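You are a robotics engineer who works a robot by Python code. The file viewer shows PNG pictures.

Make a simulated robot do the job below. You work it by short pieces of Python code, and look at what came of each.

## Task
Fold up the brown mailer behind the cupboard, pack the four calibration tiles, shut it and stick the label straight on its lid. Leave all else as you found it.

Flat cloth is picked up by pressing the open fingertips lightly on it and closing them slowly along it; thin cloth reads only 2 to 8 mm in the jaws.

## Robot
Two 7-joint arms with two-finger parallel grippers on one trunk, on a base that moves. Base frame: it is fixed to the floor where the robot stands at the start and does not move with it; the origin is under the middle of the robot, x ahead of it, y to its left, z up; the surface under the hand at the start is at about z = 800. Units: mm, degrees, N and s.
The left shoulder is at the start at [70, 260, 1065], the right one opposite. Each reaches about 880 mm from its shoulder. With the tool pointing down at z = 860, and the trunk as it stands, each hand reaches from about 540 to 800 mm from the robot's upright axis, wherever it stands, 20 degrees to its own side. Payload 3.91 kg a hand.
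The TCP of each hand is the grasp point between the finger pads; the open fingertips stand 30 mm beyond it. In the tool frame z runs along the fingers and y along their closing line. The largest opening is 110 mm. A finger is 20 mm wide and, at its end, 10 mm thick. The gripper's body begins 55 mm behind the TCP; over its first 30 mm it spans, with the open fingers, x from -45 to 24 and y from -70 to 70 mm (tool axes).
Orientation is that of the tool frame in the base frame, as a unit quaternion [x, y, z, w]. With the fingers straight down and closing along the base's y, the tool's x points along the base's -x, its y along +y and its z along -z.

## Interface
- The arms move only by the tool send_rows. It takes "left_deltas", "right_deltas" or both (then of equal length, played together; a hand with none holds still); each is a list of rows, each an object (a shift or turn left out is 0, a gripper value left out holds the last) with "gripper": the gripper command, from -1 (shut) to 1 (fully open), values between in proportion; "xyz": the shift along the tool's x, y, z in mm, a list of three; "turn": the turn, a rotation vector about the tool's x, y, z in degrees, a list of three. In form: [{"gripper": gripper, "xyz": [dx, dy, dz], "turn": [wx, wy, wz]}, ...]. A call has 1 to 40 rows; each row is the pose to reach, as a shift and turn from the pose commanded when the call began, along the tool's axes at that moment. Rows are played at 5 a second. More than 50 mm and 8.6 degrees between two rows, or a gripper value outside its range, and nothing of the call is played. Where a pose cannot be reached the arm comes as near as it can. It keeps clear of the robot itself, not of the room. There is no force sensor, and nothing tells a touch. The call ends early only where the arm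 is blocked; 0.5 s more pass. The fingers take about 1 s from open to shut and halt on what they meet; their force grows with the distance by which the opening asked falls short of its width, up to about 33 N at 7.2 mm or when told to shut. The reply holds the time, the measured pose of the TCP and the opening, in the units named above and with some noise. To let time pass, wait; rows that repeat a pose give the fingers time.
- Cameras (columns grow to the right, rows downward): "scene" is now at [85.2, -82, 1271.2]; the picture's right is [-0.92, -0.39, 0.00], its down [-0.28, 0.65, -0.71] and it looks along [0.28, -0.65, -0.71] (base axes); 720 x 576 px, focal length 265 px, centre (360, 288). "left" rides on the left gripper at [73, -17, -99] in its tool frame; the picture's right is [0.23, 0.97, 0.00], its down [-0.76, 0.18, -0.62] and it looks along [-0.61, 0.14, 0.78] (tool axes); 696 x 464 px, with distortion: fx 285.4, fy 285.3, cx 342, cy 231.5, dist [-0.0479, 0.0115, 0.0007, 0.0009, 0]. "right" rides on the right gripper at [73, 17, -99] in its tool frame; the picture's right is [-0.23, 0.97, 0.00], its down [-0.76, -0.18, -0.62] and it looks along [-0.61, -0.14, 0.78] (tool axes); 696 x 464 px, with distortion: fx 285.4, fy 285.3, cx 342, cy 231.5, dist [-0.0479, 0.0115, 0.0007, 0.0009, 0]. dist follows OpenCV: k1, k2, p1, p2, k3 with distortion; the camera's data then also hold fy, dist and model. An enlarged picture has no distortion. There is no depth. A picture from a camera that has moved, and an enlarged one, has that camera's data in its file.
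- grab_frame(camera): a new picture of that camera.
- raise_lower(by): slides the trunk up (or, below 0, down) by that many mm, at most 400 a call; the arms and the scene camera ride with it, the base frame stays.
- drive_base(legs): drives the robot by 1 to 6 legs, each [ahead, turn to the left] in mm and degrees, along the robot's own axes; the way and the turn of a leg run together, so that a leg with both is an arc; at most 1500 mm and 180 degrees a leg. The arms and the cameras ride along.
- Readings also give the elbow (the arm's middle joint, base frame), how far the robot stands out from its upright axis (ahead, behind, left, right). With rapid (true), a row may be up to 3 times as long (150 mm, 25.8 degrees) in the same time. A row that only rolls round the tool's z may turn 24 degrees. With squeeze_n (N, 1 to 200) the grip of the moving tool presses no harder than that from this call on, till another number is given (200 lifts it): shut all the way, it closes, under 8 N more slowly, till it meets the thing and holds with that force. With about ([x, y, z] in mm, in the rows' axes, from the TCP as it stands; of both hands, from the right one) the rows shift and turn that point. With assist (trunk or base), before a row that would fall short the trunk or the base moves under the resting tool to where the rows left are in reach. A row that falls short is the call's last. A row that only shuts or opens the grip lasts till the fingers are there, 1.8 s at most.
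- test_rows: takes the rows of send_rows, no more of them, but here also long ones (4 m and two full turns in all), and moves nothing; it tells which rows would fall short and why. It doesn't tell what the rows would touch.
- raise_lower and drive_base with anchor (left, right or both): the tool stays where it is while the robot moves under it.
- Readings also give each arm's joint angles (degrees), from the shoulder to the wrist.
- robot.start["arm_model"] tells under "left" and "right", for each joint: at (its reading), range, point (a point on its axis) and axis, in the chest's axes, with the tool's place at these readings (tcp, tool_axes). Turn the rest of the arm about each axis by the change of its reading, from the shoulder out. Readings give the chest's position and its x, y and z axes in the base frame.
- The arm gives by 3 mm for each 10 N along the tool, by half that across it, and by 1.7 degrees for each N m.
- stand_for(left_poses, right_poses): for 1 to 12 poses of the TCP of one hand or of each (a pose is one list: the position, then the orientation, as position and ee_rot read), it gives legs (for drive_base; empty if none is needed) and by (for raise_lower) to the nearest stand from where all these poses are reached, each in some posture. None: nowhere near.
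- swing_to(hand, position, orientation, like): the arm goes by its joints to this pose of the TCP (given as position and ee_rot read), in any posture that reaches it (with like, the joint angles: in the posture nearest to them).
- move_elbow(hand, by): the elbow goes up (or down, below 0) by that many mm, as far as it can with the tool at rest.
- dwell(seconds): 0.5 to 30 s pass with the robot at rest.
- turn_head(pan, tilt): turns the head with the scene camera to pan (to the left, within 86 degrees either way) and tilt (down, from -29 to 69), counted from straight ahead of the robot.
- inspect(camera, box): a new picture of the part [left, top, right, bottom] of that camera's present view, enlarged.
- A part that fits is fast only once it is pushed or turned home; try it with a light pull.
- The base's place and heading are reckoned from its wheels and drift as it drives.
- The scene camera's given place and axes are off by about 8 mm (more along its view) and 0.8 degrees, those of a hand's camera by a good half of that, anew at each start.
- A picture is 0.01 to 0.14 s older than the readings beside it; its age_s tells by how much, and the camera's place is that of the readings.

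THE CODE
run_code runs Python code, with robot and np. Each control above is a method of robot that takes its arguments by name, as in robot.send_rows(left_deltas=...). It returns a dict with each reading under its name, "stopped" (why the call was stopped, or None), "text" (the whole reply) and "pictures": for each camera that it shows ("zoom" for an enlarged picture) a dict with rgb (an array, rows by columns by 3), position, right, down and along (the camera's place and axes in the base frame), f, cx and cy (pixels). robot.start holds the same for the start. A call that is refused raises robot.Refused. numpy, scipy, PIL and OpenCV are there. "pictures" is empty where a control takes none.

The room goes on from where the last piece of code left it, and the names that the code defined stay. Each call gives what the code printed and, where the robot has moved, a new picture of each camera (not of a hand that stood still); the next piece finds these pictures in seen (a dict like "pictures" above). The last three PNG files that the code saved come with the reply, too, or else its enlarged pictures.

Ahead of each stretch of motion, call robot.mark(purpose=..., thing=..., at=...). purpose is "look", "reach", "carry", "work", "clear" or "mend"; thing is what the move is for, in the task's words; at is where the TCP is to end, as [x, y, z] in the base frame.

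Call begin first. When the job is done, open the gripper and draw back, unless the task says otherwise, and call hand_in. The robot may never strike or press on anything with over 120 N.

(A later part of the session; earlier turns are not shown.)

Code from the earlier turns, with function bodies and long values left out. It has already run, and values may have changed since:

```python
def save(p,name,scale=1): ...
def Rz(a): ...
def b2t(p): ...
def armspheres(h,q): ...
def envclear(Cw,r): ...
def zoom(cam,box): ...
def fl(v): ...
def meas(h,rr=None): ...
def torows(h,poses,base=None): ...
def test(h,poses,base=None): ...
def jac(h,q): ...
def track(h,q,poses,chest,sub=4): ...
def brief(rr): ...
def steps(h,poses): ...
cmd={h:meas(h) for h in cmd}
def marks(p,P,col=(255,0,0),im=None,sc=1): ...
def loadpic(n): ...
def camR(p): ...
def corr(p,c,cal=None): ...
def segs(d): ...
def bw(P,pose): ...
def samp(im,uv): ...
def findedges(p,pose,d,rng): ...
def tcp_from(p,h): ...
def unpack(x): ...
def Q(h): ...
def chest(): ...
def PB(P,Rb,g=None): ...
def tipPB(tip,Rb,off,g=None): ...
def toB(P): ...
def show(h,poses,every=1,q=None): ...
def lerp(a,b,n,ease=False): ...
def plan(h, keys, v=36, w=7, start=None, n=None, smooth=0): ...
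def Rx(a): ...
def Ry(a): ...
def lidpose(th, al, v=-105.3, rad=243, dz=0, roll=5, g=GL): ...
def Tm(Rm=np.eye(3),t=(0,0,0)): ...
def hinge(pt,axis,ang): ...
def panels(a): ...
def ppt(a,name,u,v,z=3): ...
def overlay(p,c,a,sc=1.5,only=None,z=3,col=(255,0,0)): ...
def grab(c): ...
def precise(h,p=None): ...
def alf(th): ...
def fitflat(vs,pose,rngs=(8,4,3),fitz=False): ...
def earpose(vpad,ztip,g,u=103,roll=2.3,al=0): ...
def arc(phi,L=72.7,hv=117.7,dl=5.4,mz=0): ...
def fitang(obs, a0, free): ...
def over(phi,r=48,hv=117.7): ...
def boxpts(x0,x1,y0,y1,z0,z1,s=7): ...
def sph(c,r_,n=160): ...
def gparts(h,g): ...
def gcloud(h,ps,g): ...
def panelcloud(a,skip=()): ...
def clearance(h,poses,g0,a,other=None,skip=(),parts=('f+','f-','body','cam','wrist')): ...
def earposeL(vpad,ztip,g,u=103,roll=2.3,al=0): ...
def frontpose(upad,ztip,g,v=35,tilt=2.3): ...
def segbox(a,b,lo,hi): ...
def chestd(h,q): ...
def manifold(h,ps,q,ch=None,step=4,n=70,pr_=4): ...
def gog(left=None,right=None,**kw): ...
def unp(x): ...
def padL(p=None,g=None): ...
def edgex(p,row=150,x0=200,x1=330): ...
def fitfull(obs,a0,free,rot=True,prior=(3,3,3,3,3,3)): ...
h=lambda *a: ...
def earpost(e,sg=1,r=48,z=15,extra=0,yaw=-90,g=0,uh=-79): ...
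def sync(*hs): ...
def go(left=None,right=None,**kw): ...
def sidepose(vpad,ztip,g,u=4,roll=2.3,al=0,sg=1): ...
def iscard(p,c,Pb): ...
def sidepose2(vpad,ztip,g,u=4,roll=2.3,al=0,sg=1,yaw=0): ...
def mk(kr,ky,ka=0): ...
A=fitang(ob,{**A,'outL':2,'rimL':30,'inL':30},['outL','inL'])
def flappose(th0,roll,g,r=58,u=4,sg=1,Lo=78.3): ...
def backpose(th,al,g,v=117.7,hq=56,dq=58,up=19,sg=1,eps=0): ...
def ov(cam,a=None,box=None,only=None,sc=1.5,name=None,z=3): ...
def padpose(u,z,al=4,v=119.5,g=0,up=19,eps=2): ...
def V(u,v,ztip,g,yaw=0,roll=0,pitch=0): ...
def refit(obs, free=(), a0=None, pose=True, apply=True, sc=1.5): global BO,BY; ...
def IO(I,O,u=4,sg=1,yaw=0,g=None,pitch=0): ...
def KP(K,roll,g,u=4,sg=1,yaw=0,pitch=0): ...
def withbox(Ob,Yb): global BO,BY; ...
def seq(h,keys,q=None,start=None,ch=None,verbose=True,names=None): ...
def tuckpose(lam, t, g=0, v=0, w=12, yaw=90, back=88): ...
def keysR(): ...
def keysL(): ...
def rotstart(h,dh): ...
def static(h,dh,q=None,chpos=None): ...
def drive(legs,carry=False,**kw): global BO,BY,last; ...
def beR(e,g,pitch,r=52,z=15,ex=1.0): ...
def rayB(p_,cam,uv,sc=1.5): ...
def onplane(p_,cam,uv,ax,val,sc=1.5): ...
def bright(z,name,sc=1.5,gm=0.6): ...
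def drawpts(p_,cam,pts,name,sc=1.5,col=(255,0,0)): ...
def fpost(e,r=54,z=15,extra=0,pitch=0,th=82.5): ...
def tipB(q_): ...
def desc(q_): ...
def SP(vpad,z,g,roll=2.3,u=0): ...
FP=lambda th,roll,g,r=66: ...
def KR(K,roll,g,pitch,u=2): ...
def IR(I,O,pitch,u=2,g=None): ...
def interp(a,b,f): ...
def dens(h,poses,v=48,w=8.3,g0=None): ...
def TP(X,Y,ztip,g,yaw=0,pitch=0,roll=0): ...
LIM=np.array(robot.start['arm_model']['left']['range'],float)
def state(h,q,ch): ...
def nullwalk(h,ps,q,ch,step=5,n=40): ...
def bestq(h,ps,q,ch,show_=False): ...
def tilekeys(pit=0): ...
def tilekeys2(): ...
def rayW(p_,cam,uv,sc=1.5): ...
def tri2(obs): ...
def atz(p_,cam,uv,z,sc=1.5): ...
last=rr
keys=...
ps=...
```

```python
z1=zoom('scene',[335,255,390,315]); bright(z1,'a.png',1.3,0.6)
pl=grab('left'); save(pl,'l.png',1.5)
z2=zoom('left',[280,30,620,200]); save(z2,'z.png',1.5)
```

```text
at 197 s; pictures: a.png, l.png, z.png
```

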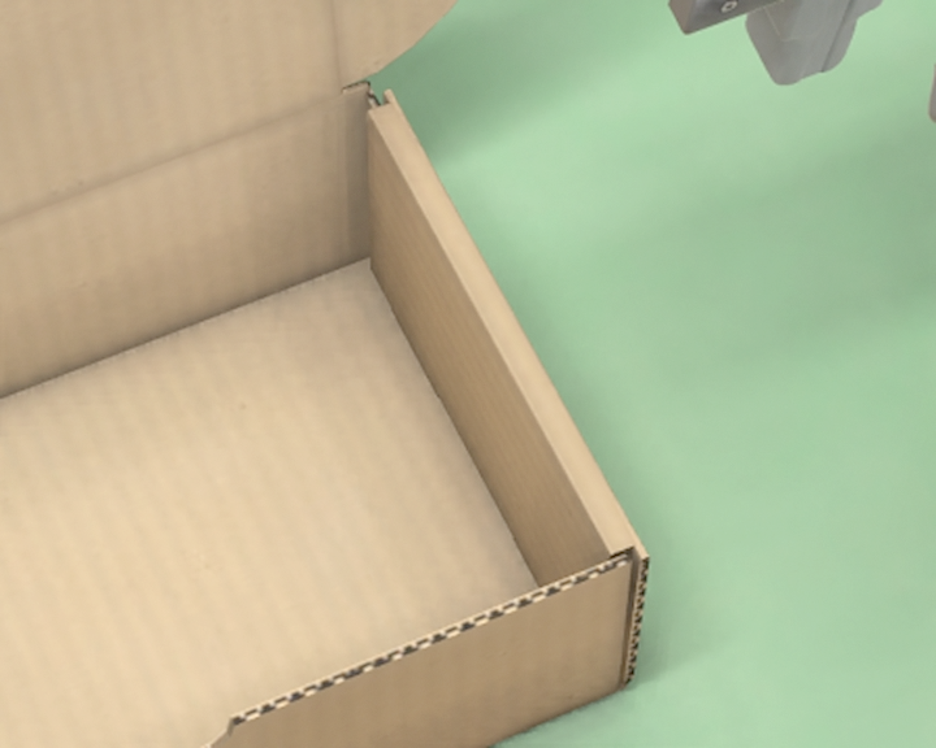

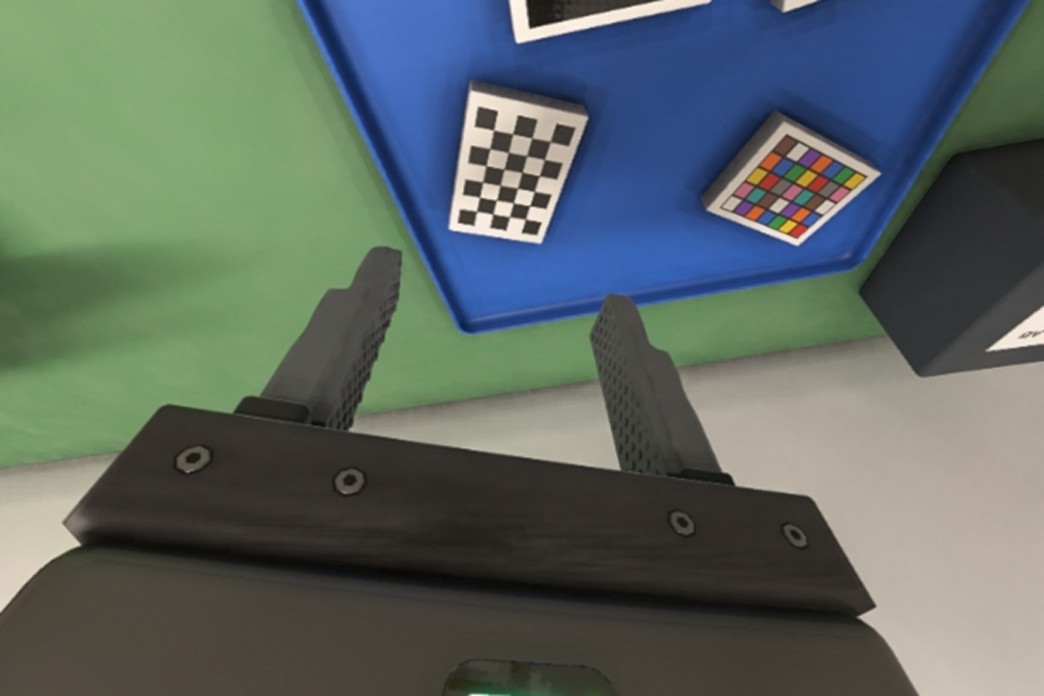

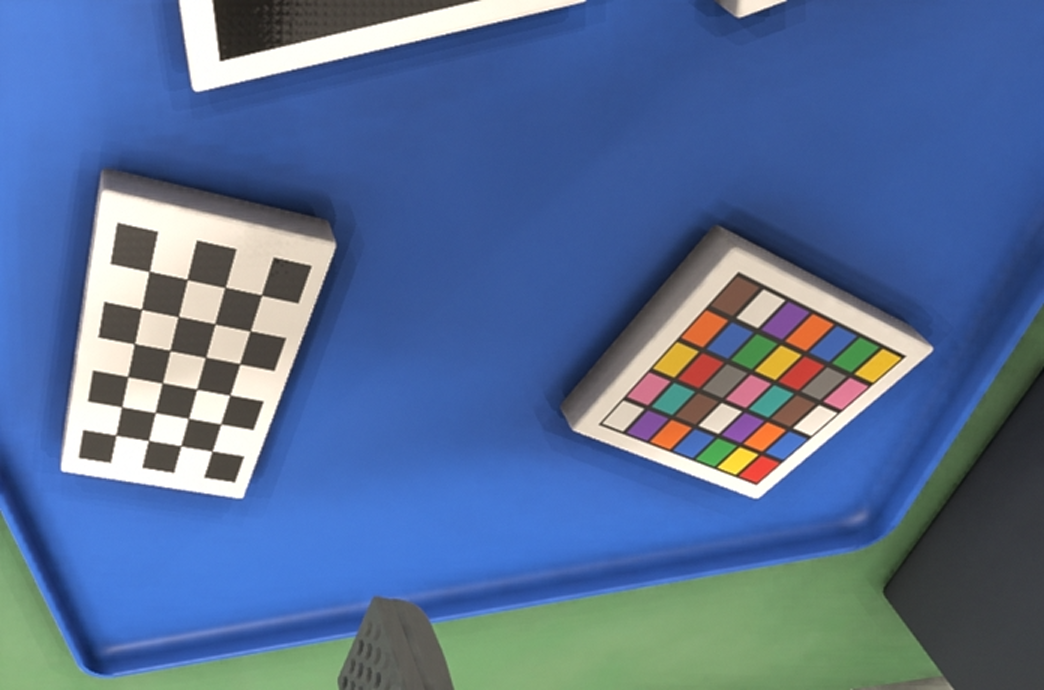

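```python
def tilem(p,cam,pts,z=816,sc=1.5):
    X=np.array([b2t(atz(p,cam,uv,z,sc)) for uv in pts]); c=X.mean(0)
    e=[X[(i+1)%4]-X[i] for i in range(4)]
    print('centre T',c.round(1),'edges',[(round(float(np.linalg.norm(k)),1),round(float(np.degrees(np.arctan2(k[1],k[0]))),1)) for k in e]); return X
X1=tilem(z2,'left',[(102,190),(336,246),(243,498),(61,470)])
X2=tilem(z2,'left',[(733,247),(933,349),(757,498),(571,428)])
print(X1.round(),X2.round())
tr_=[b2t(atz(z2,'left',uv,816)) for uv in [(0,505),(90,674),(880,542),(1044,300)]];print(np.round(tr_))
ch=chest(); ch2=(ch[0]-[0,0,45],ch[1])
k0=TP(664,12,848,70,yaw=-24.6,pitch=-16)
keys=[TP(670,19,808,70,yaw=-24.6,pitch=-18),TP(665,15,850,50,yaw=-24.6,pitch=-18),TP(610,-110,890,50,yaw=-15,pitch=-15),V(10,110,100,50,pitch=-15),V(22,-22,92,50,pitch=-19),V(28,-22,4,50,pitch=-19)]
o=seq('left',keys,ch=ch2,start=k0)
```

```text
centre T [672.7  19.3 816. ] edges [(49.5, 64.7), (68.7, -24.6), (49.6, -115.0), (69.0, 155.3)]
centre T [711.1 156.4 816. ] edges [(69.4, 56.6), (49.2, -33.1), (69.8, -123.6), (48.9, 146.5)]
[[631.  11. 816.]
 [652.  56. 816.]
 [714.  27. 816.]
 [693. -18. 816.]] [[672. 141. 816.]
 [710. 199. 816.]
 [751. 172. 816.]
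 [712. 114. 816.]]
[[701. -37. 816.]
 [779. -35. 816.]
 [780. 218. 816.]
 [702. 219. 816.]]
l 0 [66, 44, -112, 77, -35, -21, 106] e 0.1 wall 708 back 190 cup 146 board 50 table 77 trunk 163
l 1 [70, 47, -111, 86, -41, -24, 110] e 0.0 wall 707 back 193 cup 135 board 56 table 98 trunk 167
l 2 [73, 36, -105, 98, -61, -31, 144] e 0.0 wall 581 back 209 cup 147 board 18 table 130 trunk 152
l 3 [63, 13, -87, 88, -82, -40, 172] e 4.1 wall 416 back 255 cup 232 board 21 table 165 trunk 101
l 4 [65, -8, -89, 60, -75, -42, 165] e 2.5 wall 283 back 272 cup 374 board 54 table 159 trunk 62
l 5 [58, -12, -97, 43, -56, -38, 150] e 0.1 wall 283 back 279 cup 405 board 59 table 71 trunk 45
at 197 s; pictures: none, as the robot has not moved
```

```python
print(LIM)
def detail(h,q,ch):
    C,r_,p,Rt=armspheres(h,q); Cw=C@Rz(ch[1]).T+ch[0]; e=envclear(Cw,r_)
    for i in range(len(C)): print(i,b2t(Cw[i]).round(),r_[i],e[i].round())
detail('left',o[2][0],ch2)
```

```text
[[ -66.  170.]
 [ -23.  147.]
 [-147.  147.]
 [   2.  144.]
 [ -84.   84.]
 [-115.  115.]
 [-172.  172.]]
0 [ 265.    9. 1346.] 66.0 [713. 554. 320. 286. 480.]
1 [ 350.   43. 1320.] 66.0 [747. 469. 286. 218. 454.]
2 [ 435.   78. 1294.] 66.0 [782. 384. 251. 164. 428.]
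3 [ 502.  105. 1273.] 86.0 [789. 297. 204. 119. 387.]
4 [ 527.   35. 1239.] 52.0 [753. 306. 308. 124. 387.]
5 [ 548.  -25. 1210.] 52.0 [693. 285. 368. 103. 358.]
6 [ 572.  -96. 1176.] 62.0 [612. 251. 429.  78. 314.]
7 [ 553. -110. 1103.] 58.0 [602. 274. 447.  20. 245.]
8 [ 567. -110. 1049.] 45.0 [615. 273. 461.  42. 204.]
9 [ 502. -107.  997.] 32.0 [631. 351. 470.  18. 165.]
10 [ 577. -153.  999.] 36.0 [581. 272. 513.  88. 163.]
11 [ 588. -112. 1002.] 36.0 [622. 261. 473.  88. 166.]
12 [ 598.  -72. 1005.] 36.0 [662. 251. 434.  96. 169.]
at 197 s; pictures: none, as the robot has not moved
```

```python
def evalpath(h,keys,q,ch,start,g=50,verbose=True):
    o=seq(h,keys,q=q,ch=ch,start=start,verbose=verbose)
    return o
kk=[TP(672.7,19.3,808,70,yaw=-24.6,pitch=-18),TP(668,12,850,50,yaw=-24.6,pitch=-15),TP(640,-70,885,50,yaw=-24,pitch=-8),TP(615,-150,895,50,yaw=-22,pitch=-8),V(20,150,100,50,yaw=-18,pitch=-12),V(18,60,98,50,yaw=-10,pitch=-16),V(22,-22,70,50,pitch=-18),V(28,-22,4,50,pitch=-18)]
o=evalpath('left',kk,Q('left'),ch2,k0)
ps=[]
cur=kk[0]
for k in kk[1:]:
    ps+=[interp(cur,k,j/3) for j in (1,2,3)];cur=k
clearance('left',ps,50,A)
```

```text
l 0 [66, 44, -112, 77, -35, -21, 106] e 0.1 wall 708 back 187 cup 147 board 52 table 77 trunk 162
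l 1 [71, 45, -110, 82, -44, -20, 110] e 0.0 wall 704 back 186 cup 146 board 67 table 99 trunk 165
l 2 [75, 37, -107, 87, -59, -17, 124] e 0.0 wall 622 back 191 cup 160 board 54 table 134 trunk 155
l 3 [75, 28, -105, 90, -65, -20, 138] e 0.0 wall 542 back 209 cup 211 board 34 table 163 trunk 140
l 4 [74, 17, -104, 92, -71, -28, 158] e 0.1 wall 454 back 237 cup 272 board 44 table 172 trunk 118
l 5 [73, 3, -103, 81, -73, -31, 169] e 0.1 wall 364 back 272 cup 354 board 105 table 170 trunk 91
l 6 [69, -10, -104, 58, -67, -30, 169] e 0.1 wall 283 back 284 cup 391 board 95 table 139 trunk 63
l 7 [62, -14, -109, 43, -56, -27, 159] e 0.0 wall 283 back 282 cup 411 board 81 table 73 trunk 47
left {'f+': (1, 'base', 20), 'f-': (1, 'base', 20), 'body': (31, 'dfL', 9), 'table': (77, 'body', 20), 'cam': (16, 'front', 20), 'wrist': (61, 'front', 20)}
at 197 s; pictures: none, as the robot has not moved
```

```python
robot.mark(purpose='reach',thing='checker calibration tile',at=fl(TP(672.7,19.3,809.5,70,yaw=-24.6,pitch=-18)[0]))
def rl(by,**kw):
    global last
    z0=last['chest position'][2]
    rr=robot.raise_lower(by=by,**kw); last=rr
    for hh in ('left','right'):
        if kw.get('anchor') in (hh,'both'): continue
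        cmd[hh]=(cmd[hh][0]+[0,0,by],cmd[hh][1])
    brief(rr); return rr
rr=rl(-45)
pl2=grab('left'); save(pl2,'l.png',1.5); precise('left',pl2); precise('right')
```

```text
left: P[ 649.9 -116.9  875.5] box[105.7 396.8  75.5] err[ 4.5  0.6 -1.3] rot[ 0.1  0.4 -0.4] open 69.2 q[71, 45, -112, 82, -42, -20, 110] elbowT[ 474.  161. 1275.]
right: P[ 455.8 -693.4  911.9] box[  13.2 -204.4  111.9] err[-1.6  0.6  2.4] rot[0.2 0.  0.1] open 0.1 q[24, -4, 3, 82, -21, -96, 7] elbowT[ 250. -556. 1047.]
t 198.3 chest [-7.0, -281.1, 1379.0] base [-5.9, -277.1, -21.7] stopped None
left true-cmd (box) [4.1, 1.41, -0.71] rot [0.11, 0.13, -0.3] box [105.3 397.6  76.1]
right true-cmd (box) [0.12, -1.8, -0.13] rot [0.2, 0.13, 0.01] box [  14.9 -206.8  109.4]
at 198 s; pictures: scene, right, left, l.png
```

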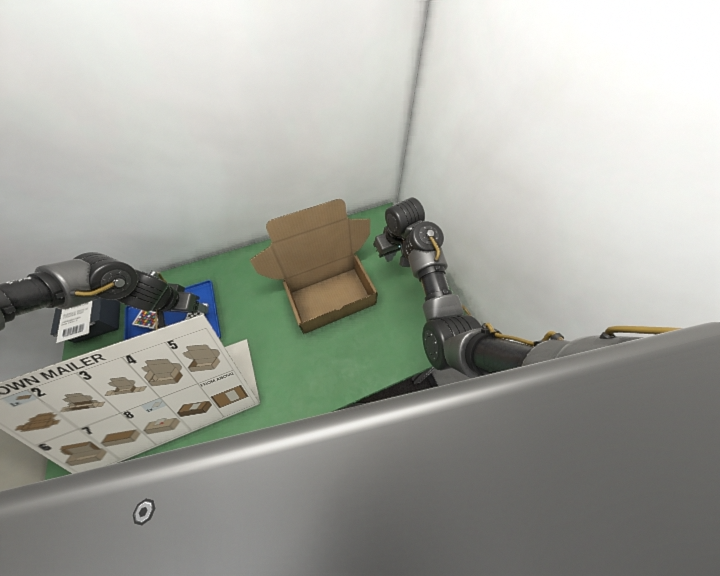

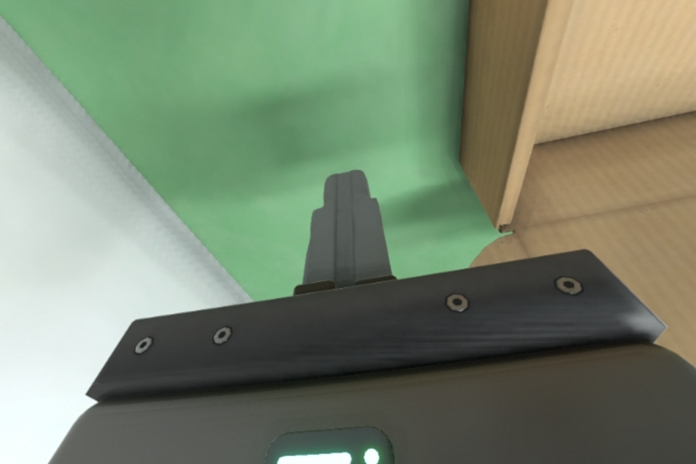

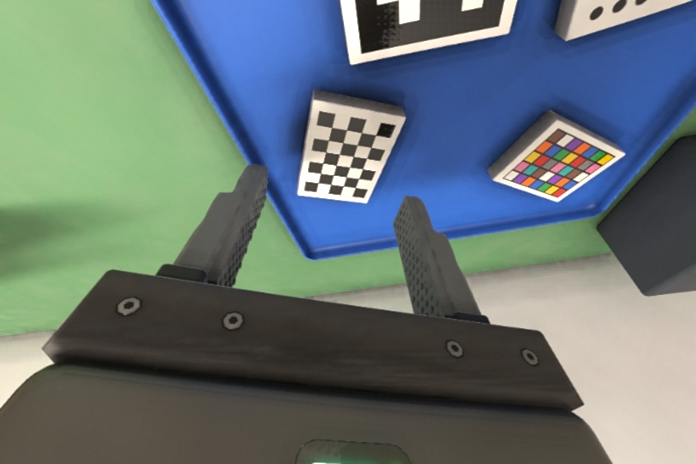

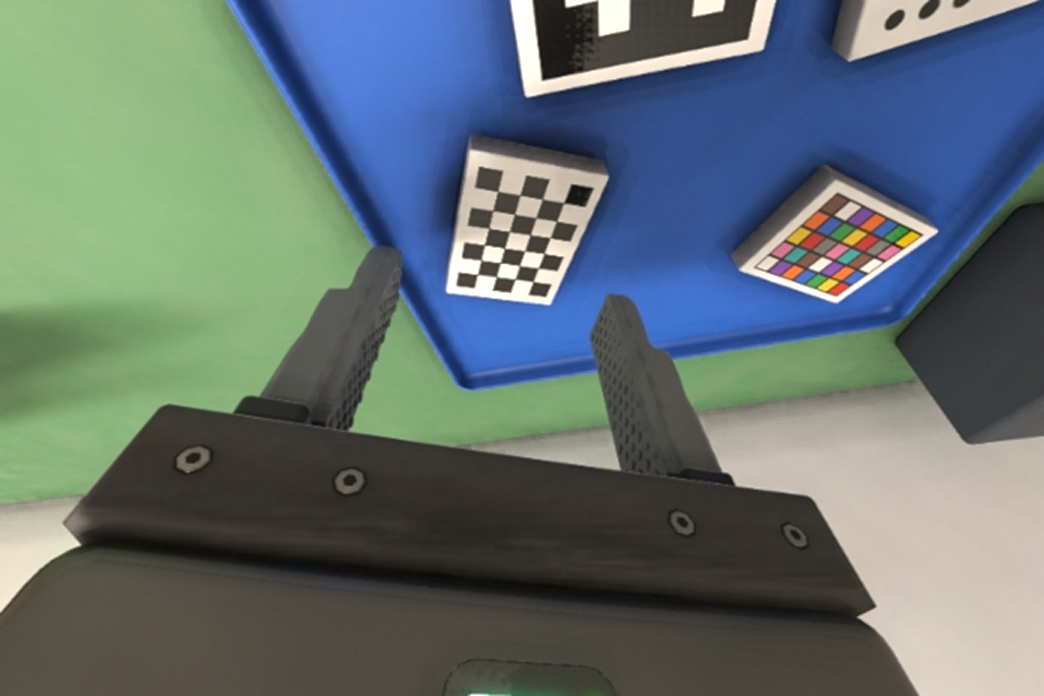

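```python
sync()
X1=tilem(pl2,'left',[(469,148),(608,176),(551,305),(446,293)])
c=X1.mean(0)
ps=plan('left',[TP(c[0]-1,c[1]-0.5,828,70,yaw=-24.6,pitch=-17.5),TP(c[0],c[1],809.5,70,yaw=-24.6,pitch=-18)],v=14)
print(len(ps))
rr=gog(left=ps); precise('left')
```

```text
centre T [672.9  20.3 816. ] edges [(49.5, 64.7), (69.6, -24.0), (49.9, -114.7), (70.1, 155.7)]
3
left: P[ 655.3 -110.8  840.6] box[110.  403.8  40.6] err[ 0.7 -0.6  2.6] rot[-0.1  0.3 -0.2] open 69.0 q[66, 44, -112, 76, -36, -20, 105] elbowT[ 467.  152. 1250.]
right: P[ 456.  -693.4  909.9] box[  13.4 -204.4  109.9] err[-1.6  2.4  0.5] rot[-0.  -0.3  0.1] open 0.1 q[24, -4, 3, 82, -21, -96, 7] elbowT[ 249. -553. 1044.]
t 199.3 chest [-9.4, -281.3, 1378.1] base [-5.9, -277.1, -21.7] stopped None
["left joints allow a turn about the tool's z of: [290.0, -350.0]"]
left true-cmd (box) [0.16, -0.96, 1.91] rot [-0.14, 0.09, -0.18] box [109.5 403.4  39.9]
at 199 s; pictures: scene, left
```

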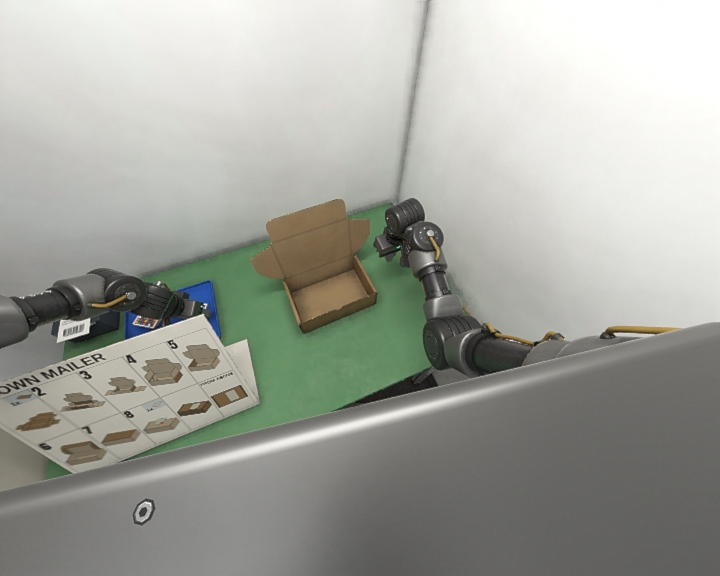

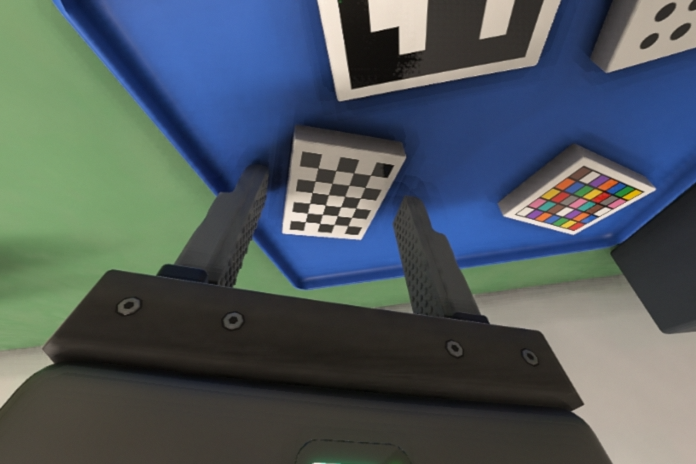

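```python
rr=gog(left=[TP(c[0],c[1],809.8,0,yaw=-24.6,pitch=-18)],squeeze_n=18)
precise('left')
kk=[TP(670,12,850,0,yaw=-24.6,pitch=-14),TP(652,-70,885,0,yaw=-24,pitch=-7),TP(622,-150,900,0,yaw=-24,pitch=-7),V(22,150,102,0,yaw=-22,pitch=-12),V(20,60,100,0,yaw=-16,pitch=-16),V(24,-22,70,0,yaw=-6,pitch=-18),V(28,-22,8,0,pitch=-18)]
o=seq('left',kk)
ps=plan('left',kk,v=40,smooth=1)
clearance('left',[(p[0],p[1],50) for p in ps],50,A,other=(cmd['right'],0),skip=('base',))
print(len(ps),test('left',ps))
```

```text
left: P[ 655.5 -111.4  839.8] box[110.3 403.2  39.8] err[ 1.  -1.1  1.5] rot[ 0.  -0.1 -0.2] open 49.2 q[66, 44, -112, 77, -35, -20, 105] elbowT[ 467.  157. 1251.]
right: P[ 456.7 -694.6  910.2] box[  14.3 -205.4  110.2] err[-0.7  1.4  0.8] rot[-0.  -0.1  0.1] open 0.1 q[24, -4, 3, 82, -21, -96, 7] elbowT[ 249. -554. 1045.]
t 200.7 chest [-8.8, -281.1, 1378.0] base [-5.9, -277.1, -21.7] stopped None
["left joints allow a turn about the tool's z of: [290.0, -350.0]"]
left true-cmd (box) [-0.38, -1.91, 0.53] rot [-0.12, -0.16, -0.18] box [108.9 402.4  38.9]
l 0 [71, 44, -110, 80, -45, -18, 109] e 0.0 wall 704 back 182 cup 151 board 70 table 100 trunk 165
l 1 [76, 36, -107, 82, -59, -14, 122] e 0.1 wall 622 back 183 cup 167 board 66 table 135 trunk 153
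l 2 [76, 28, -106, 88, -65, -18, 135] e 0.0 wall 542 back 196 cup 219 board 37 table 165 trunk 139
l 3 [75, 17, -105, 92, -70, -27, 154] e 0.1 wall 455 back 231 cup 274 board 43 table 175 trunk 118
l 4 [73, 4, -104, 80, -72, -30, 162] e 0.1 wall 364 back 271 cup 355 board 110 table 172 trunk 92
l 5 [69, -10, -105, 57, -66, -29, 163] e 0.1 wall 282 back 281 cup 392 board 99 table 138 trunk 63
l 6 [62, -14, -108, 43, -56, -28, 158] e 0.0 wall 282 back 282 cup 411 board 82 table 77 trunk 48
left {'f+': (23, 'rimL', 9), 'hand': (67, 'body', 13), 'f-': (20, 'rimL', 7), 'body': (26, 'dfL', 5), 'table': (81, 'body', 13), 'cam': (18, 'front', 13), 'wrist': (63, 'dfL', 5)}
14 every row is in reach
at 201 s; pictures: scene, left
```

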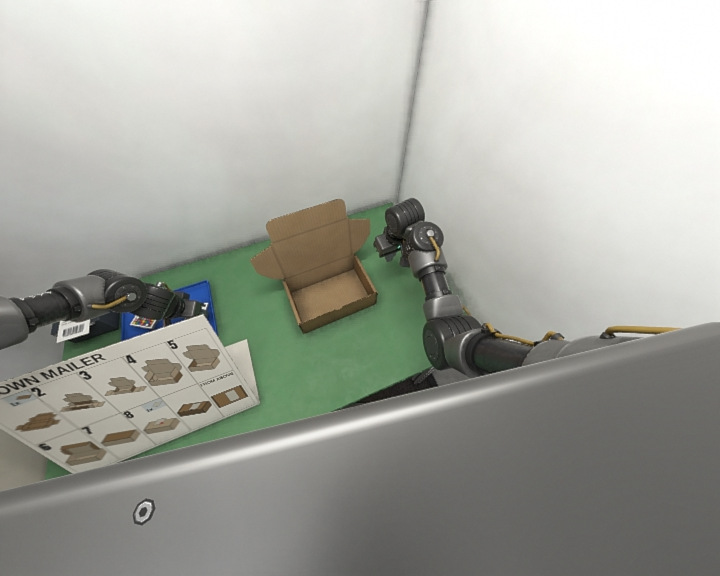

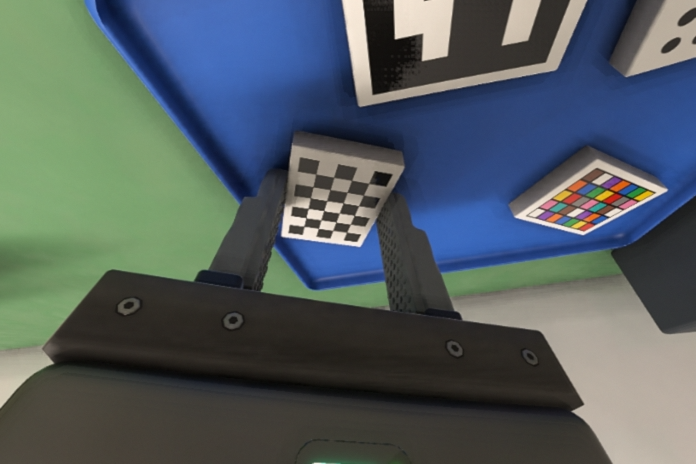

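```python
for top_,bot_ in [((102,190),(104,169)),((336,246),(331,221)),((733,247),(717,226)),((571,428),(562,409))]:
    X=atz(z2,'left',top_,816); o_,d_=rayW(z2,'left',bot_)
    s_=((X-o_)[:2]@d_[:2])/(d_[:2]@d_[:2]); print((o_+d_*s_-X).round(1))
pl3=grab('left'); save(pl3,'l.png',1.5)
X2b=tilem(pl3,'left',[(901,239),(1000,286),(875,351),(772,325)])
```

```text
[ 0.2  0.4 -9.4]
[ -0.    0.6 -10.4]
[-0.2  0.3 -8.8]
[-0.1  0.2 -7.9]
centre T [711.4 161.7 816. ] edges [(67.0, 56.0), (47.4, -33.7), (68.3, -122.8), (48.8, 144.8)]
at 201 s; pictures: l.png
```

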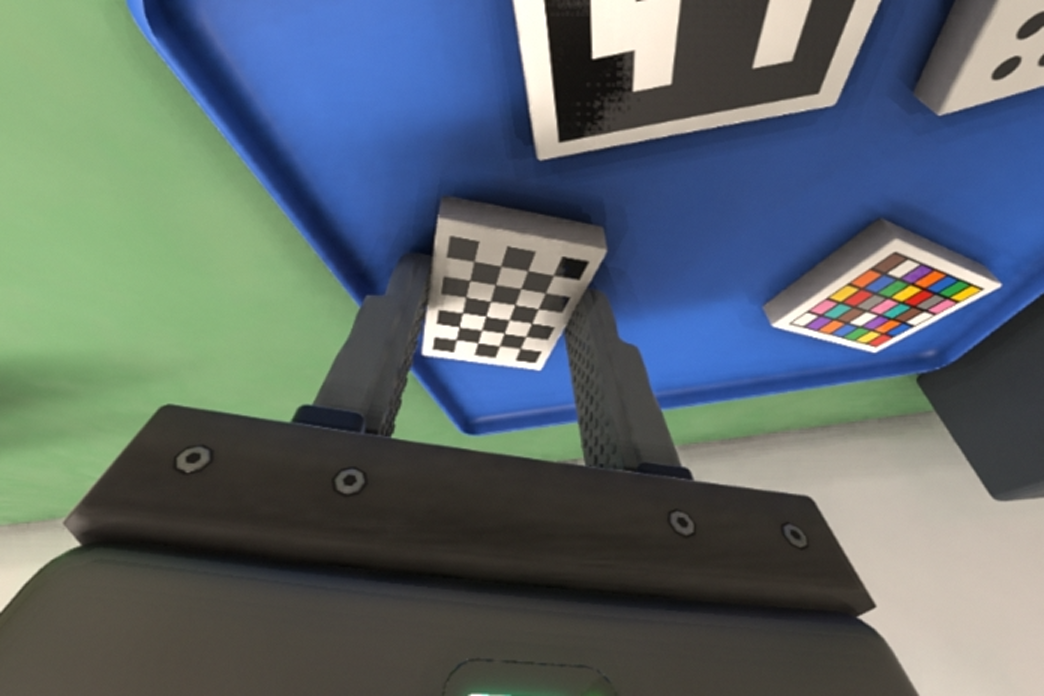

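```python
robot.mark(purpose='carry',thing='checker calibration tile',at=fl(V(28,-22,7.5,0,pitch=-18)[0]))
kk=[TP(672,18,824,0,yaw=-24.6,pitch=-17),TP(670,10,852,0,yaw=-24.6,pitch=-14),TP(652,-70,887,0,yaw=-24,pitch=-7),TP(622,-150,902,0,yaw=-24,pitch=-7),V(22,150,104,0,yaw=-22,pitch=-12),V(20,60,102,0,yaw=-16,pitch=-16),V(24,-18,72,0,yaw=-6,pitch=-18),V(27,-22,40,0,yaw=-2,pitch=-18)]
ps=[kk[0]]+plan('left',kk[1:],v=36,smooth=1,start=kk[0])
rr=gog(left=ps); precise('left'); print(static('left',0))
z_=ov('scene',box=[250,190,420,350])
```

```text
left: P[ 487.6 -513.9  871. ] box[ 13.8 -22.1  71. ] err[-4.  -0.1  2.5] rot[ 0.1  0.4 -0.2] open 49.2 q[63, -10, -98, 52, -64, -36, 157] elbowT[ 466. -187. 1205.]
right: P[ 457.2 -694.7  909.8] box[  14.8 -205.4  109.8] err[-0.2  1.4  0.4] rot[-0.  -0.1  0.1] open 0.1 q[24, -4, 3, 82, -21, -96, 7] elbowT[ 253. -552. 1044.]
t 205.1 chest [-7.3, -280.2, 1377.6] base [-5.9, -277.1, -21.7] stopped None
["left joints allow a turn about the tool's z of: [360.0, -120.0]"]
left true-cmd (box) [-3.55, 0.15, 2.02] rot [-0.02, 0.12, -0.25] box [ 14.2 -21.8  70.6]
[284. 282. 408.  73. 112.]
at 205 s; pictures: scene, left, ov_scene.png
```

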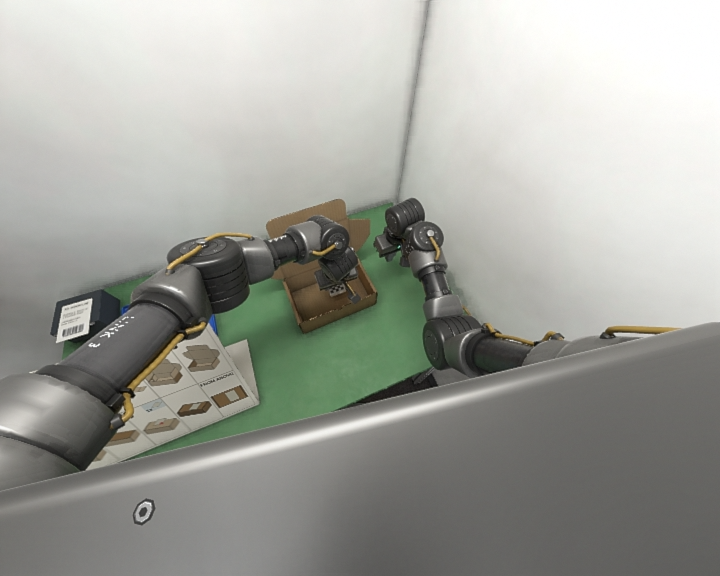

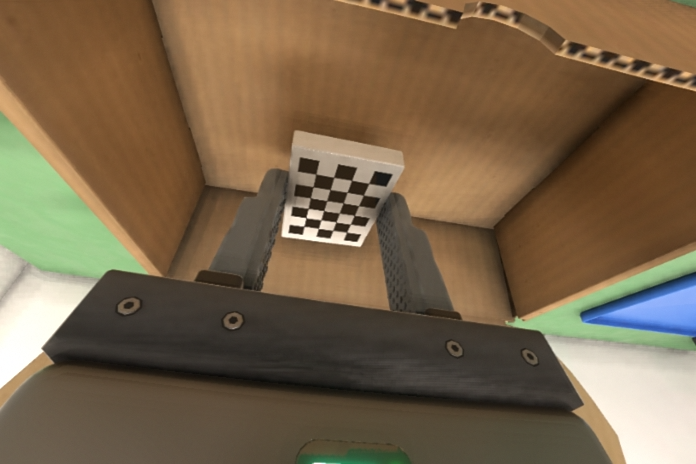

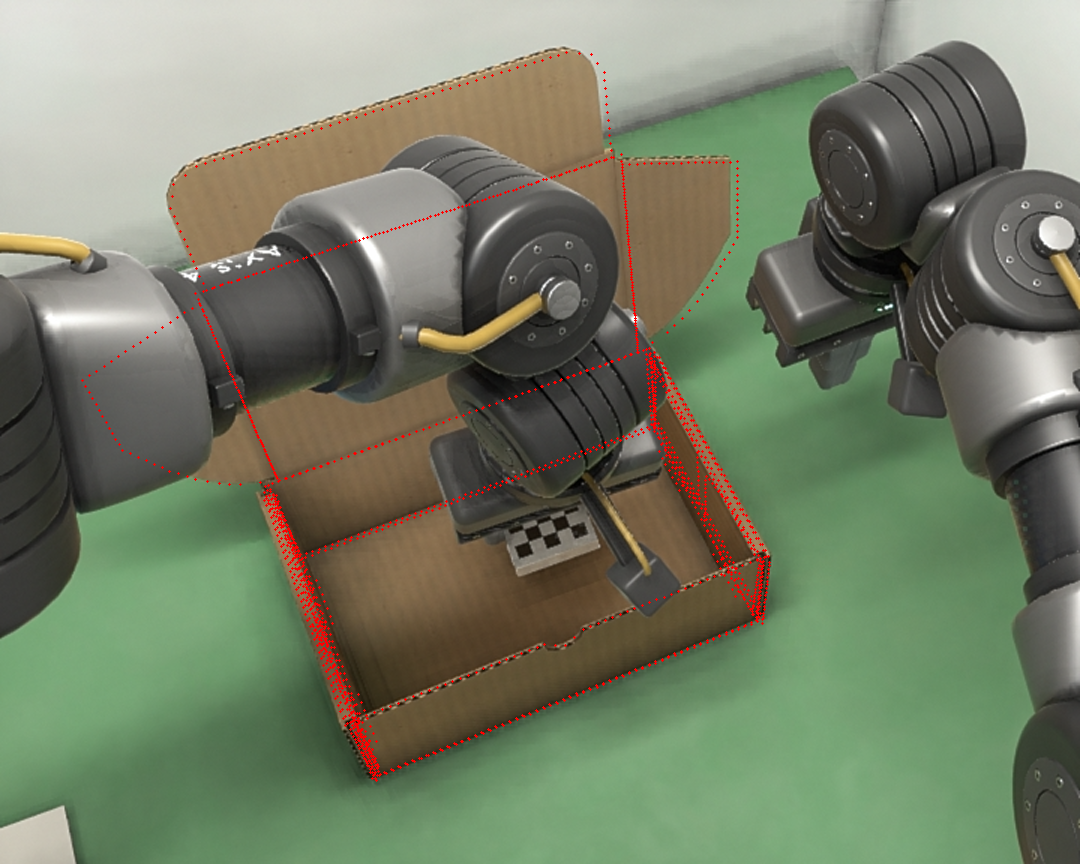

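```python
sync('left')
ps=[V(27,-28,24,0,yaw=-1,pitch=-18),V(28,-31,12,0,pitch=-18),V(28,-32,7.2,0,pitch=-18)]
seq('left',ps); clearance('left',[(p[0],p[1],50) for p in ps],50,A,other=(cmd['right'],0),skip=('base',))
rr=gog(left=ps); P_,R_=precise('left'); print(tipB((P_,R_)))
```

```text
l 0 [61, -13, -100, 45, -60, -34, 154] e 0.0 wall 277 back 281 cup 409 board 74 table 93 trunk 49
l 1 [60, -14, -100, 41, -57, -33, 152] e 0.0 wall 274 back 282 cup 413 board 76 table 81 trunk 44
l 2 [60, -15, -101, 39, -56, -32, 151] e 0.0 wall 273 back 282 cup 415 board 78 table 76 trunk 42
left {'f+': (40, 'back', 2), 'hand': (57, 'body', 2), 'f-': (40, 'back', 2), 'body': (22, 'inR', 2), 'table': (81, 'body', 2), 'cam': (18, 'front', 2), 'wrist': (64, 'front', 2)}
left: P[ 492.1 -522.7  837.9] box[ 19.7 -30.   37.9] err[1.  2.  2.2] rot[ 0.4 -0.2  0. ] open 49.2 q[58, -14, -95, 40, -57, -38, 147] elbowT[ 438. -206. 1183.]
right: P[ 456.8 -694.4  910.5] box[  14.3 -205.2  110.5] err[-0.6  1.6  1.1] rot[-0.1 -0.1  0.1] open 0.1 q[24, -4, 3, 82, -21, -96, 7] elbowT[ 253. -552. 1044.]
t 206.0 chest [-6.9, -279.6, 1377.4] base [-5.9, -277.1, -21.7] stopped None
["left joints allow a turn about the tool's z of: [160.0, -110.0]"]
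left true-cmd (box) [0.4, 1.23, 0.92] rot [0.31, -0.32, 0.0] box [ 19.1 -30.8  36.7]
[ 28.6 -30.6   8.2]
at 206 s; pictures: scene, left
```

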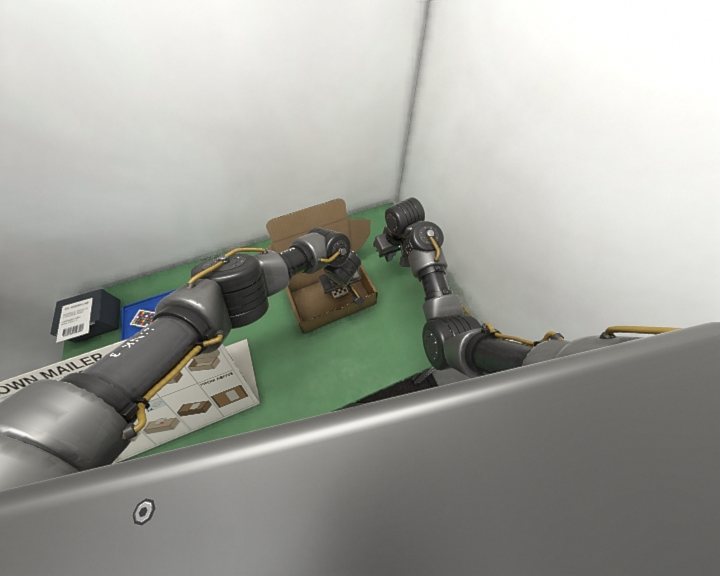

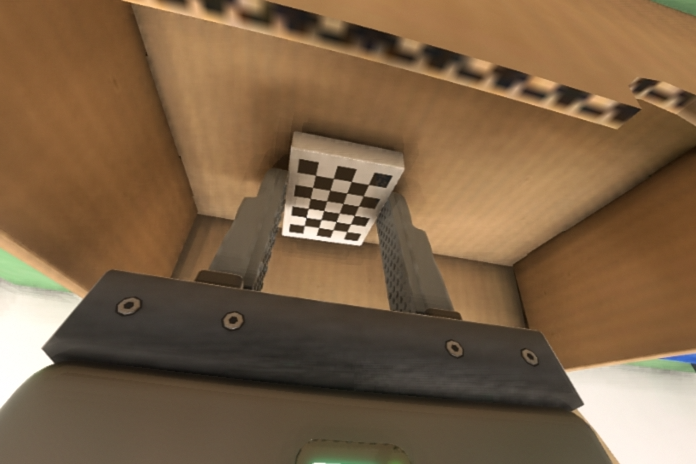

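```python
kb=[V(27,-31,30,66,yaw=-1,pitch=-18),V(24,-18,72,66,yaw=-6,pitch=-18),V(20,60,100,70,yaw=-16,pitch=-16),V(22,150,102,76,yaw=-22,pitch=-12),TP(624,-150,900,82,yaw=-24,pitch=-7),TP(655,-70,892,82,yaw=-26,pitch=-7),TP(690,70,875,82,yaw=-32,pitch=-10),TP(708,155,848,82,yaw=-33.7,pitch=-12)]
o=seq('left',kb+[TP(711.4,162,811,82,yaw=-33.7,pitch=-12)])
ps=plan('left',kb,v=42,smooth=1)
clearance('left',ps,66,A,other=(cmd['right'],0),skip=('base',))
print(len(ps),test('left',ps))
```

```text
l 0 [60, -12, -93, 45, -61, -39, 150] e 0.0 wall 273 back 277 cup 410 board 69 table 87 trunk 44
l 1 [63, -8, -91, 57, -71, -41, 155] e 0.0 wall 280 back 274 cup 403 board 67 table 120 trunk 54
l 2 [65, 5, -89, 78, -81, -40, 156] e 0.0 wall 312 back 270 cup 379 board 61 table 151 trunk 69
l 3 [65, 18, -88, 90, -82, -35, 149] e 0.1 wall 394 back 256 cup 314 board 66 table 173 trunk 95
l 4 [66, 29, -86, 85, -77, -26, 129] e 0.1 wall 484 back 204 cup 244 board 39 table 175 trunk 121
l 5 [66, 37, -87, 80, -71, -22, 113] e 0.0 wall 569 back 181 cup 194 board 45 table 167 trunk 141
l 6 [65, 48, -89, 71, -58, -14, 87] e 0.0 wall 658 back 150 cup 127 board 75 table 148 trunk 157
l 7 [62, 50, -92, 56, -49, -5, 71] e 0.1 wall 737 back 135 cup 118 board 92 table 120 trunk 173
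l 8 [59, 45, -93, 44, -45, 0, 68] e 0.0 wall 730 back 131 cup 130 board 68 table 83 trunk 162
left {'f+': (22, 'rimL', 3), 'hand': (64, 'body', 0), 'f-': (19, 'rimL', 5), 'body': (25, 'dfL', 7), 'table': (117, 'body', 0), 'cam': (53, 'front', 0), 'wrist': (63, 'dfL', 7)}
16 every row is in reach
at 206 s; pictures: scene
```

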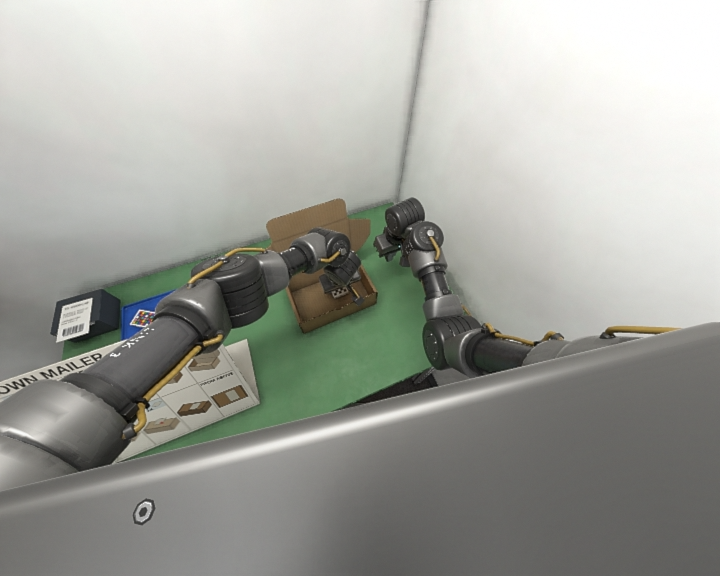

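```python
for i in (2,3,4,5):
    print('key',i)
    for r_ in nullwalk('left',kb[i],o[i][0],chest())[::2]:
        if -120<r_[0][2]<-50: print(r_[0].round().astype(int).tolist(),'board',round(r_[1][3]),'elbow',r_[3].round())
```

```text
key 2
[79, 1, -115, 82, -65, -23, 168] board 144 elbow [ 523. -121. 1295.]
[76, 2, -109, 81, -69, -27, 165] board 124 elbow [ 521. -112. 1276.]
[72, 4, -102, 80, -73, -31, 162] board 105 elbow [ 517. -104. 1257.]
[69, 4, -96, 79, -77, -35, 159] board 85 elbow [ 511.  -98. 1238.]
[64, 5, -86, 77, -83, -42, 155] board 56 elbow [ 499.  -93. 1211.]
key 3
[82, 14, -118, 94, -61, -21, 159] board 88 elbow [ 538.  -36. 1312.]
[79, 16, -112, 93, -65, -24, 157] board 88 elbow [ 534.  -25. 1293.]
[75, 17, -105, 92, -70, -27, 154] board 88 elbow [ 528.  -17. 1273.]
[71, 18, -98, 91, -75, -30, 152] board 88 elbow [ 522.  -10. 1253.]
[67, 18, -91, 90, -79, -34, 150] board 81 elbow [ 514.   -6. 1233.]
key 4
[83, 25, -118, 89, -57, -13, 140] board 40 elbow [ 532.   40. 1319.]
[79, 27, -111, 88, -61, -15, 137] board 40 elbow [ 527.   49. 1301.]
[76, 28, -104, 87, -66, -18, 134] board 40 elbow [ 521.   56. 1284.]
[72, 29, -97, 86, -70, -21, 132] board 40 elbow [ 515.   61. 1266.]
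[68, 29, -90, 85, -74, -24, 130] board 40 elbow [ 508.   63. 1249.]
[63, 29, -79, 84, -81, -30, 126] board 40 elbow [ 497.   64. 1223.]
key 5
[82, 34, -119, 84, -53, -9, 125] board 66 elbow [ 517.   94. 1319.]
[79, 35, -112, 83, -57, -12, 122] board 66 elbow [ 512.  101. 1304.]
[75, 36, -105, 83, -61, -14, 120] board 66 elbow [ 505.  107. 1288.]
[72, 37, -98, 82, -65, -17, 117] board 66 elbow [ 499.  112. 1273.]
[68, 37, -90, 81, -69, -20, 115] board 66 elbow [ 493.  114. 1257.]
[62, 37, -79, 79, -74, -25, 111] board 66 elbow [ 483.  115. 1234.]
[59, 36, -72, 78, -78, -29, 109] board 63 elbow [ 476.  113. 1218.]
[55, 35, -64, 77, -81, -33, 106] board 49 elbow [ 470.  110. 1203.]
at 206 s; pictures: none, as the robot has not moved
```

```python
robot.mark(purpose='clear',thing='checker calibration tile',at=fl(kb[1][0]))
rr=gog(left=[V(28,-32,7.2,66,pitch=-18)],quiet=True)
robot.mark(purpose='reach',thing='colour calibration tile',at=fl(TP(711.4,162,811,82,yaw=-33.7,pitch=-12)[0]))
ps=plan('left',kb,v=42,smooth=1)
rr=gog(left=ps); P_,R_=precise('left'); print(static('left',0))
pl=grab('left'); save(pl,'l.png',1.5)
z_=ov('scene',box=[250,190,420,350])
```

```text
left: P[716.2  16.3 877.6] box[148.2 539.4  77.6] err[-2.6  1.4  0.3] rot[0.2 0.2 0.3] open 82.4 q[69, 50, -108, 58, -43, 1, 80] elbowT[ 456.  187. 1272.]
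right: P[ 457.5 -695.4  910.1] box[  15.2 -206.1  110.1] err[0.3 0.7 0.7] rot[-0.  -0.1  0.1] open 0.1 q[24, -4, 3, 82, -21, -96, 7] elbowT[ 251. -554. 1044.]
t 210.4 chest [-7.0, -280.9, 1377.5] base [-5.9, -277.1, -21.7] stopped None
["left joints allow a turn about the tool's z of: [270.0, -360.0]"]
left true-cmd (box) [-1.42, 0.93, -0.33] rot [0.1, 0.06, 0.3] box [149.4 539.   77. ]
[737. 137. 122. 100. 121.]
at 210 s; pictures: scene, left, l.png, ov_scene.png
```

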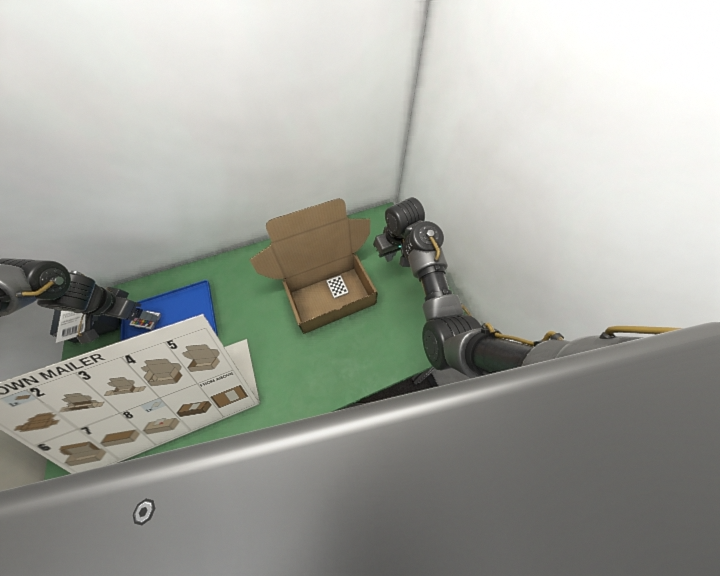

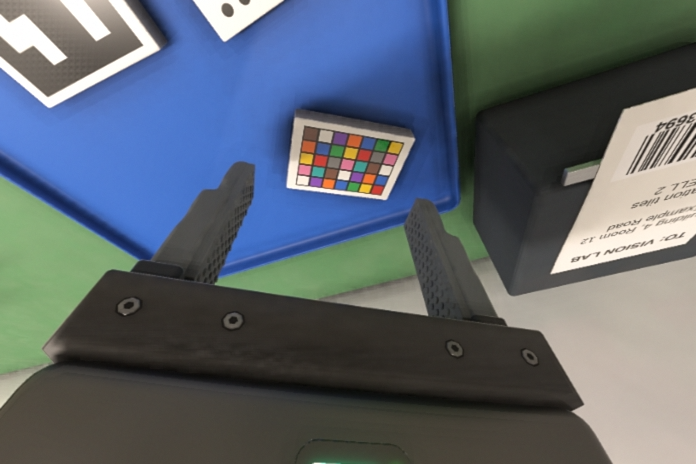

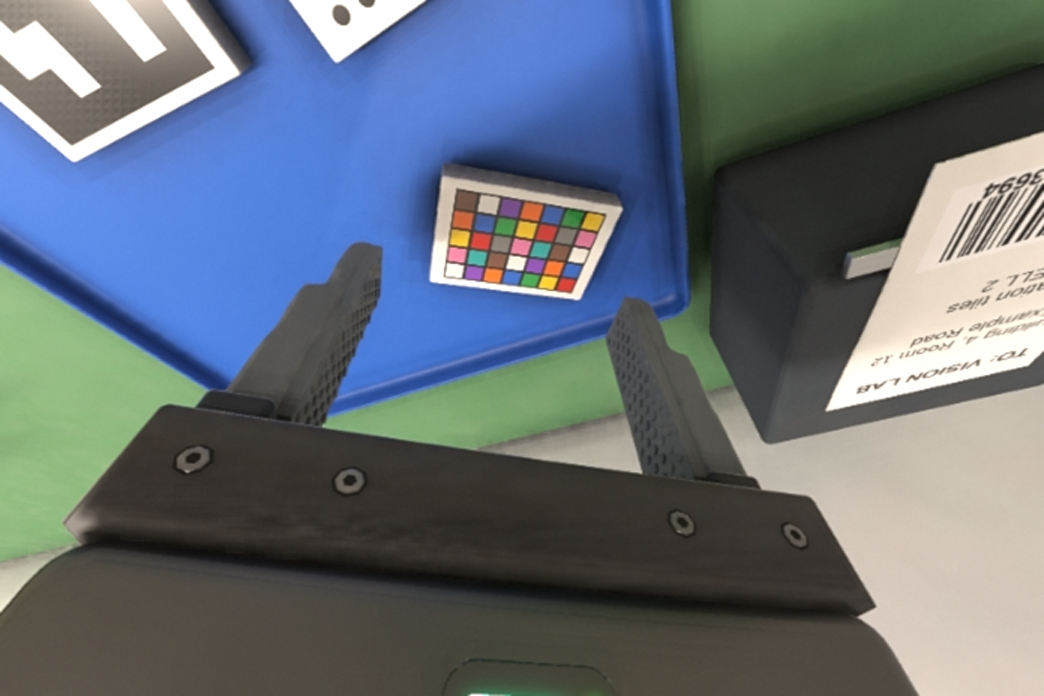

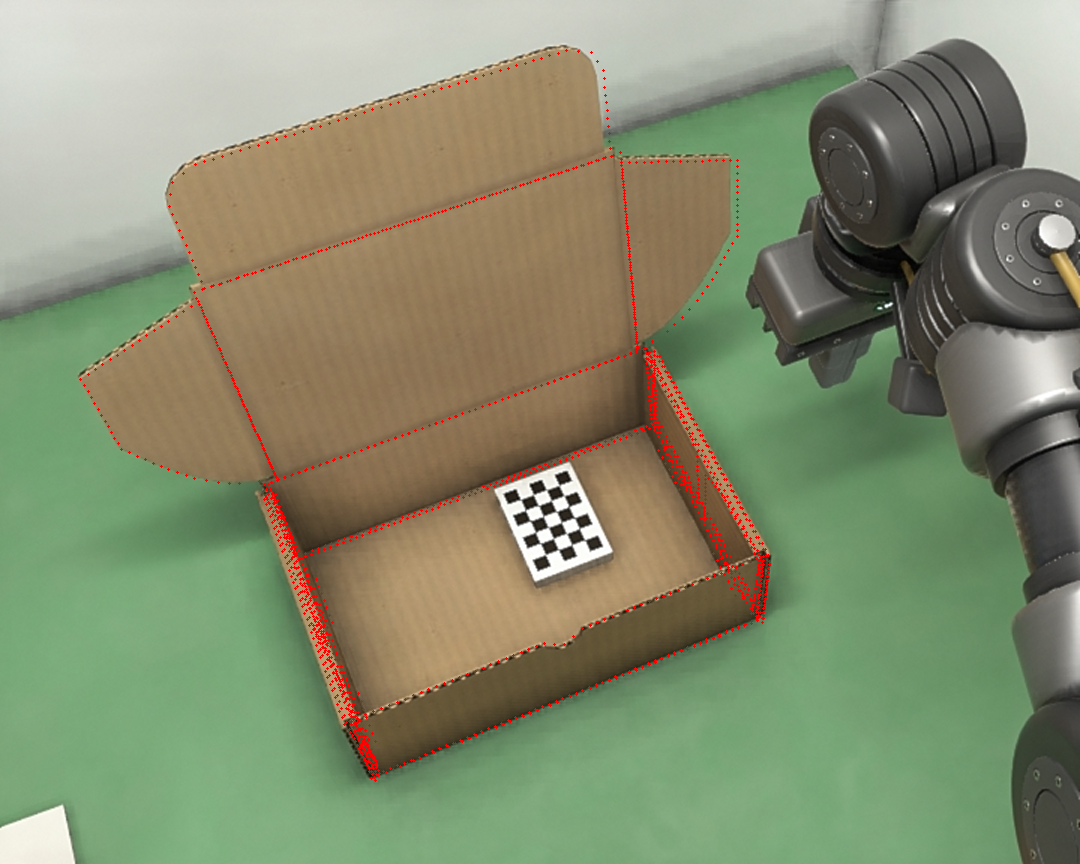

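```python
pLab1=pl
X2=tilem(pl,'left',[(442,176),(623,208),(581,299),(430,282)])
print('rim',[b2t(atz(pl,'left',uv,812)).round() for uv in [(672,0),(684,150),(689,305),(520,358)]])
print('floor edge',[b2t(atz(pl,'left',uv,806)).round() for uv in [(650,0),(655,150),(660,290),(520,338)]])
print('ck in box',[toB(atz(z_,'scene',uv,813)).round() for uv in [(495,486),(571,462),(612,549),(535,580)]])
zLab1=zoom('left',[480,60,696,300]); save(zLab1,'z.png',1.5)
```

```text
centre T [713.6 163.9 816. ] edges [(69.3, 57.0), (48.7, -32.4), (69.6, -122.4), (49.4, 147.3)]
rim [array([652., 231., 812.]), array([699., 231., 812.]), array([784., 230., 812.]), array([787., 138., 812.])]
floor edge [array([652., 226., 806.]), array([699., 223., 806.]), array([773., 218., 806.]), array([778., 142., 806.])]
ck in box [array([67., -8., 13.]), array([ 64., -57.,  13.]), array([ -3., -56.,  13.]), array([-3., -6., 13.])]
at 210 s; pictures: z.png
```

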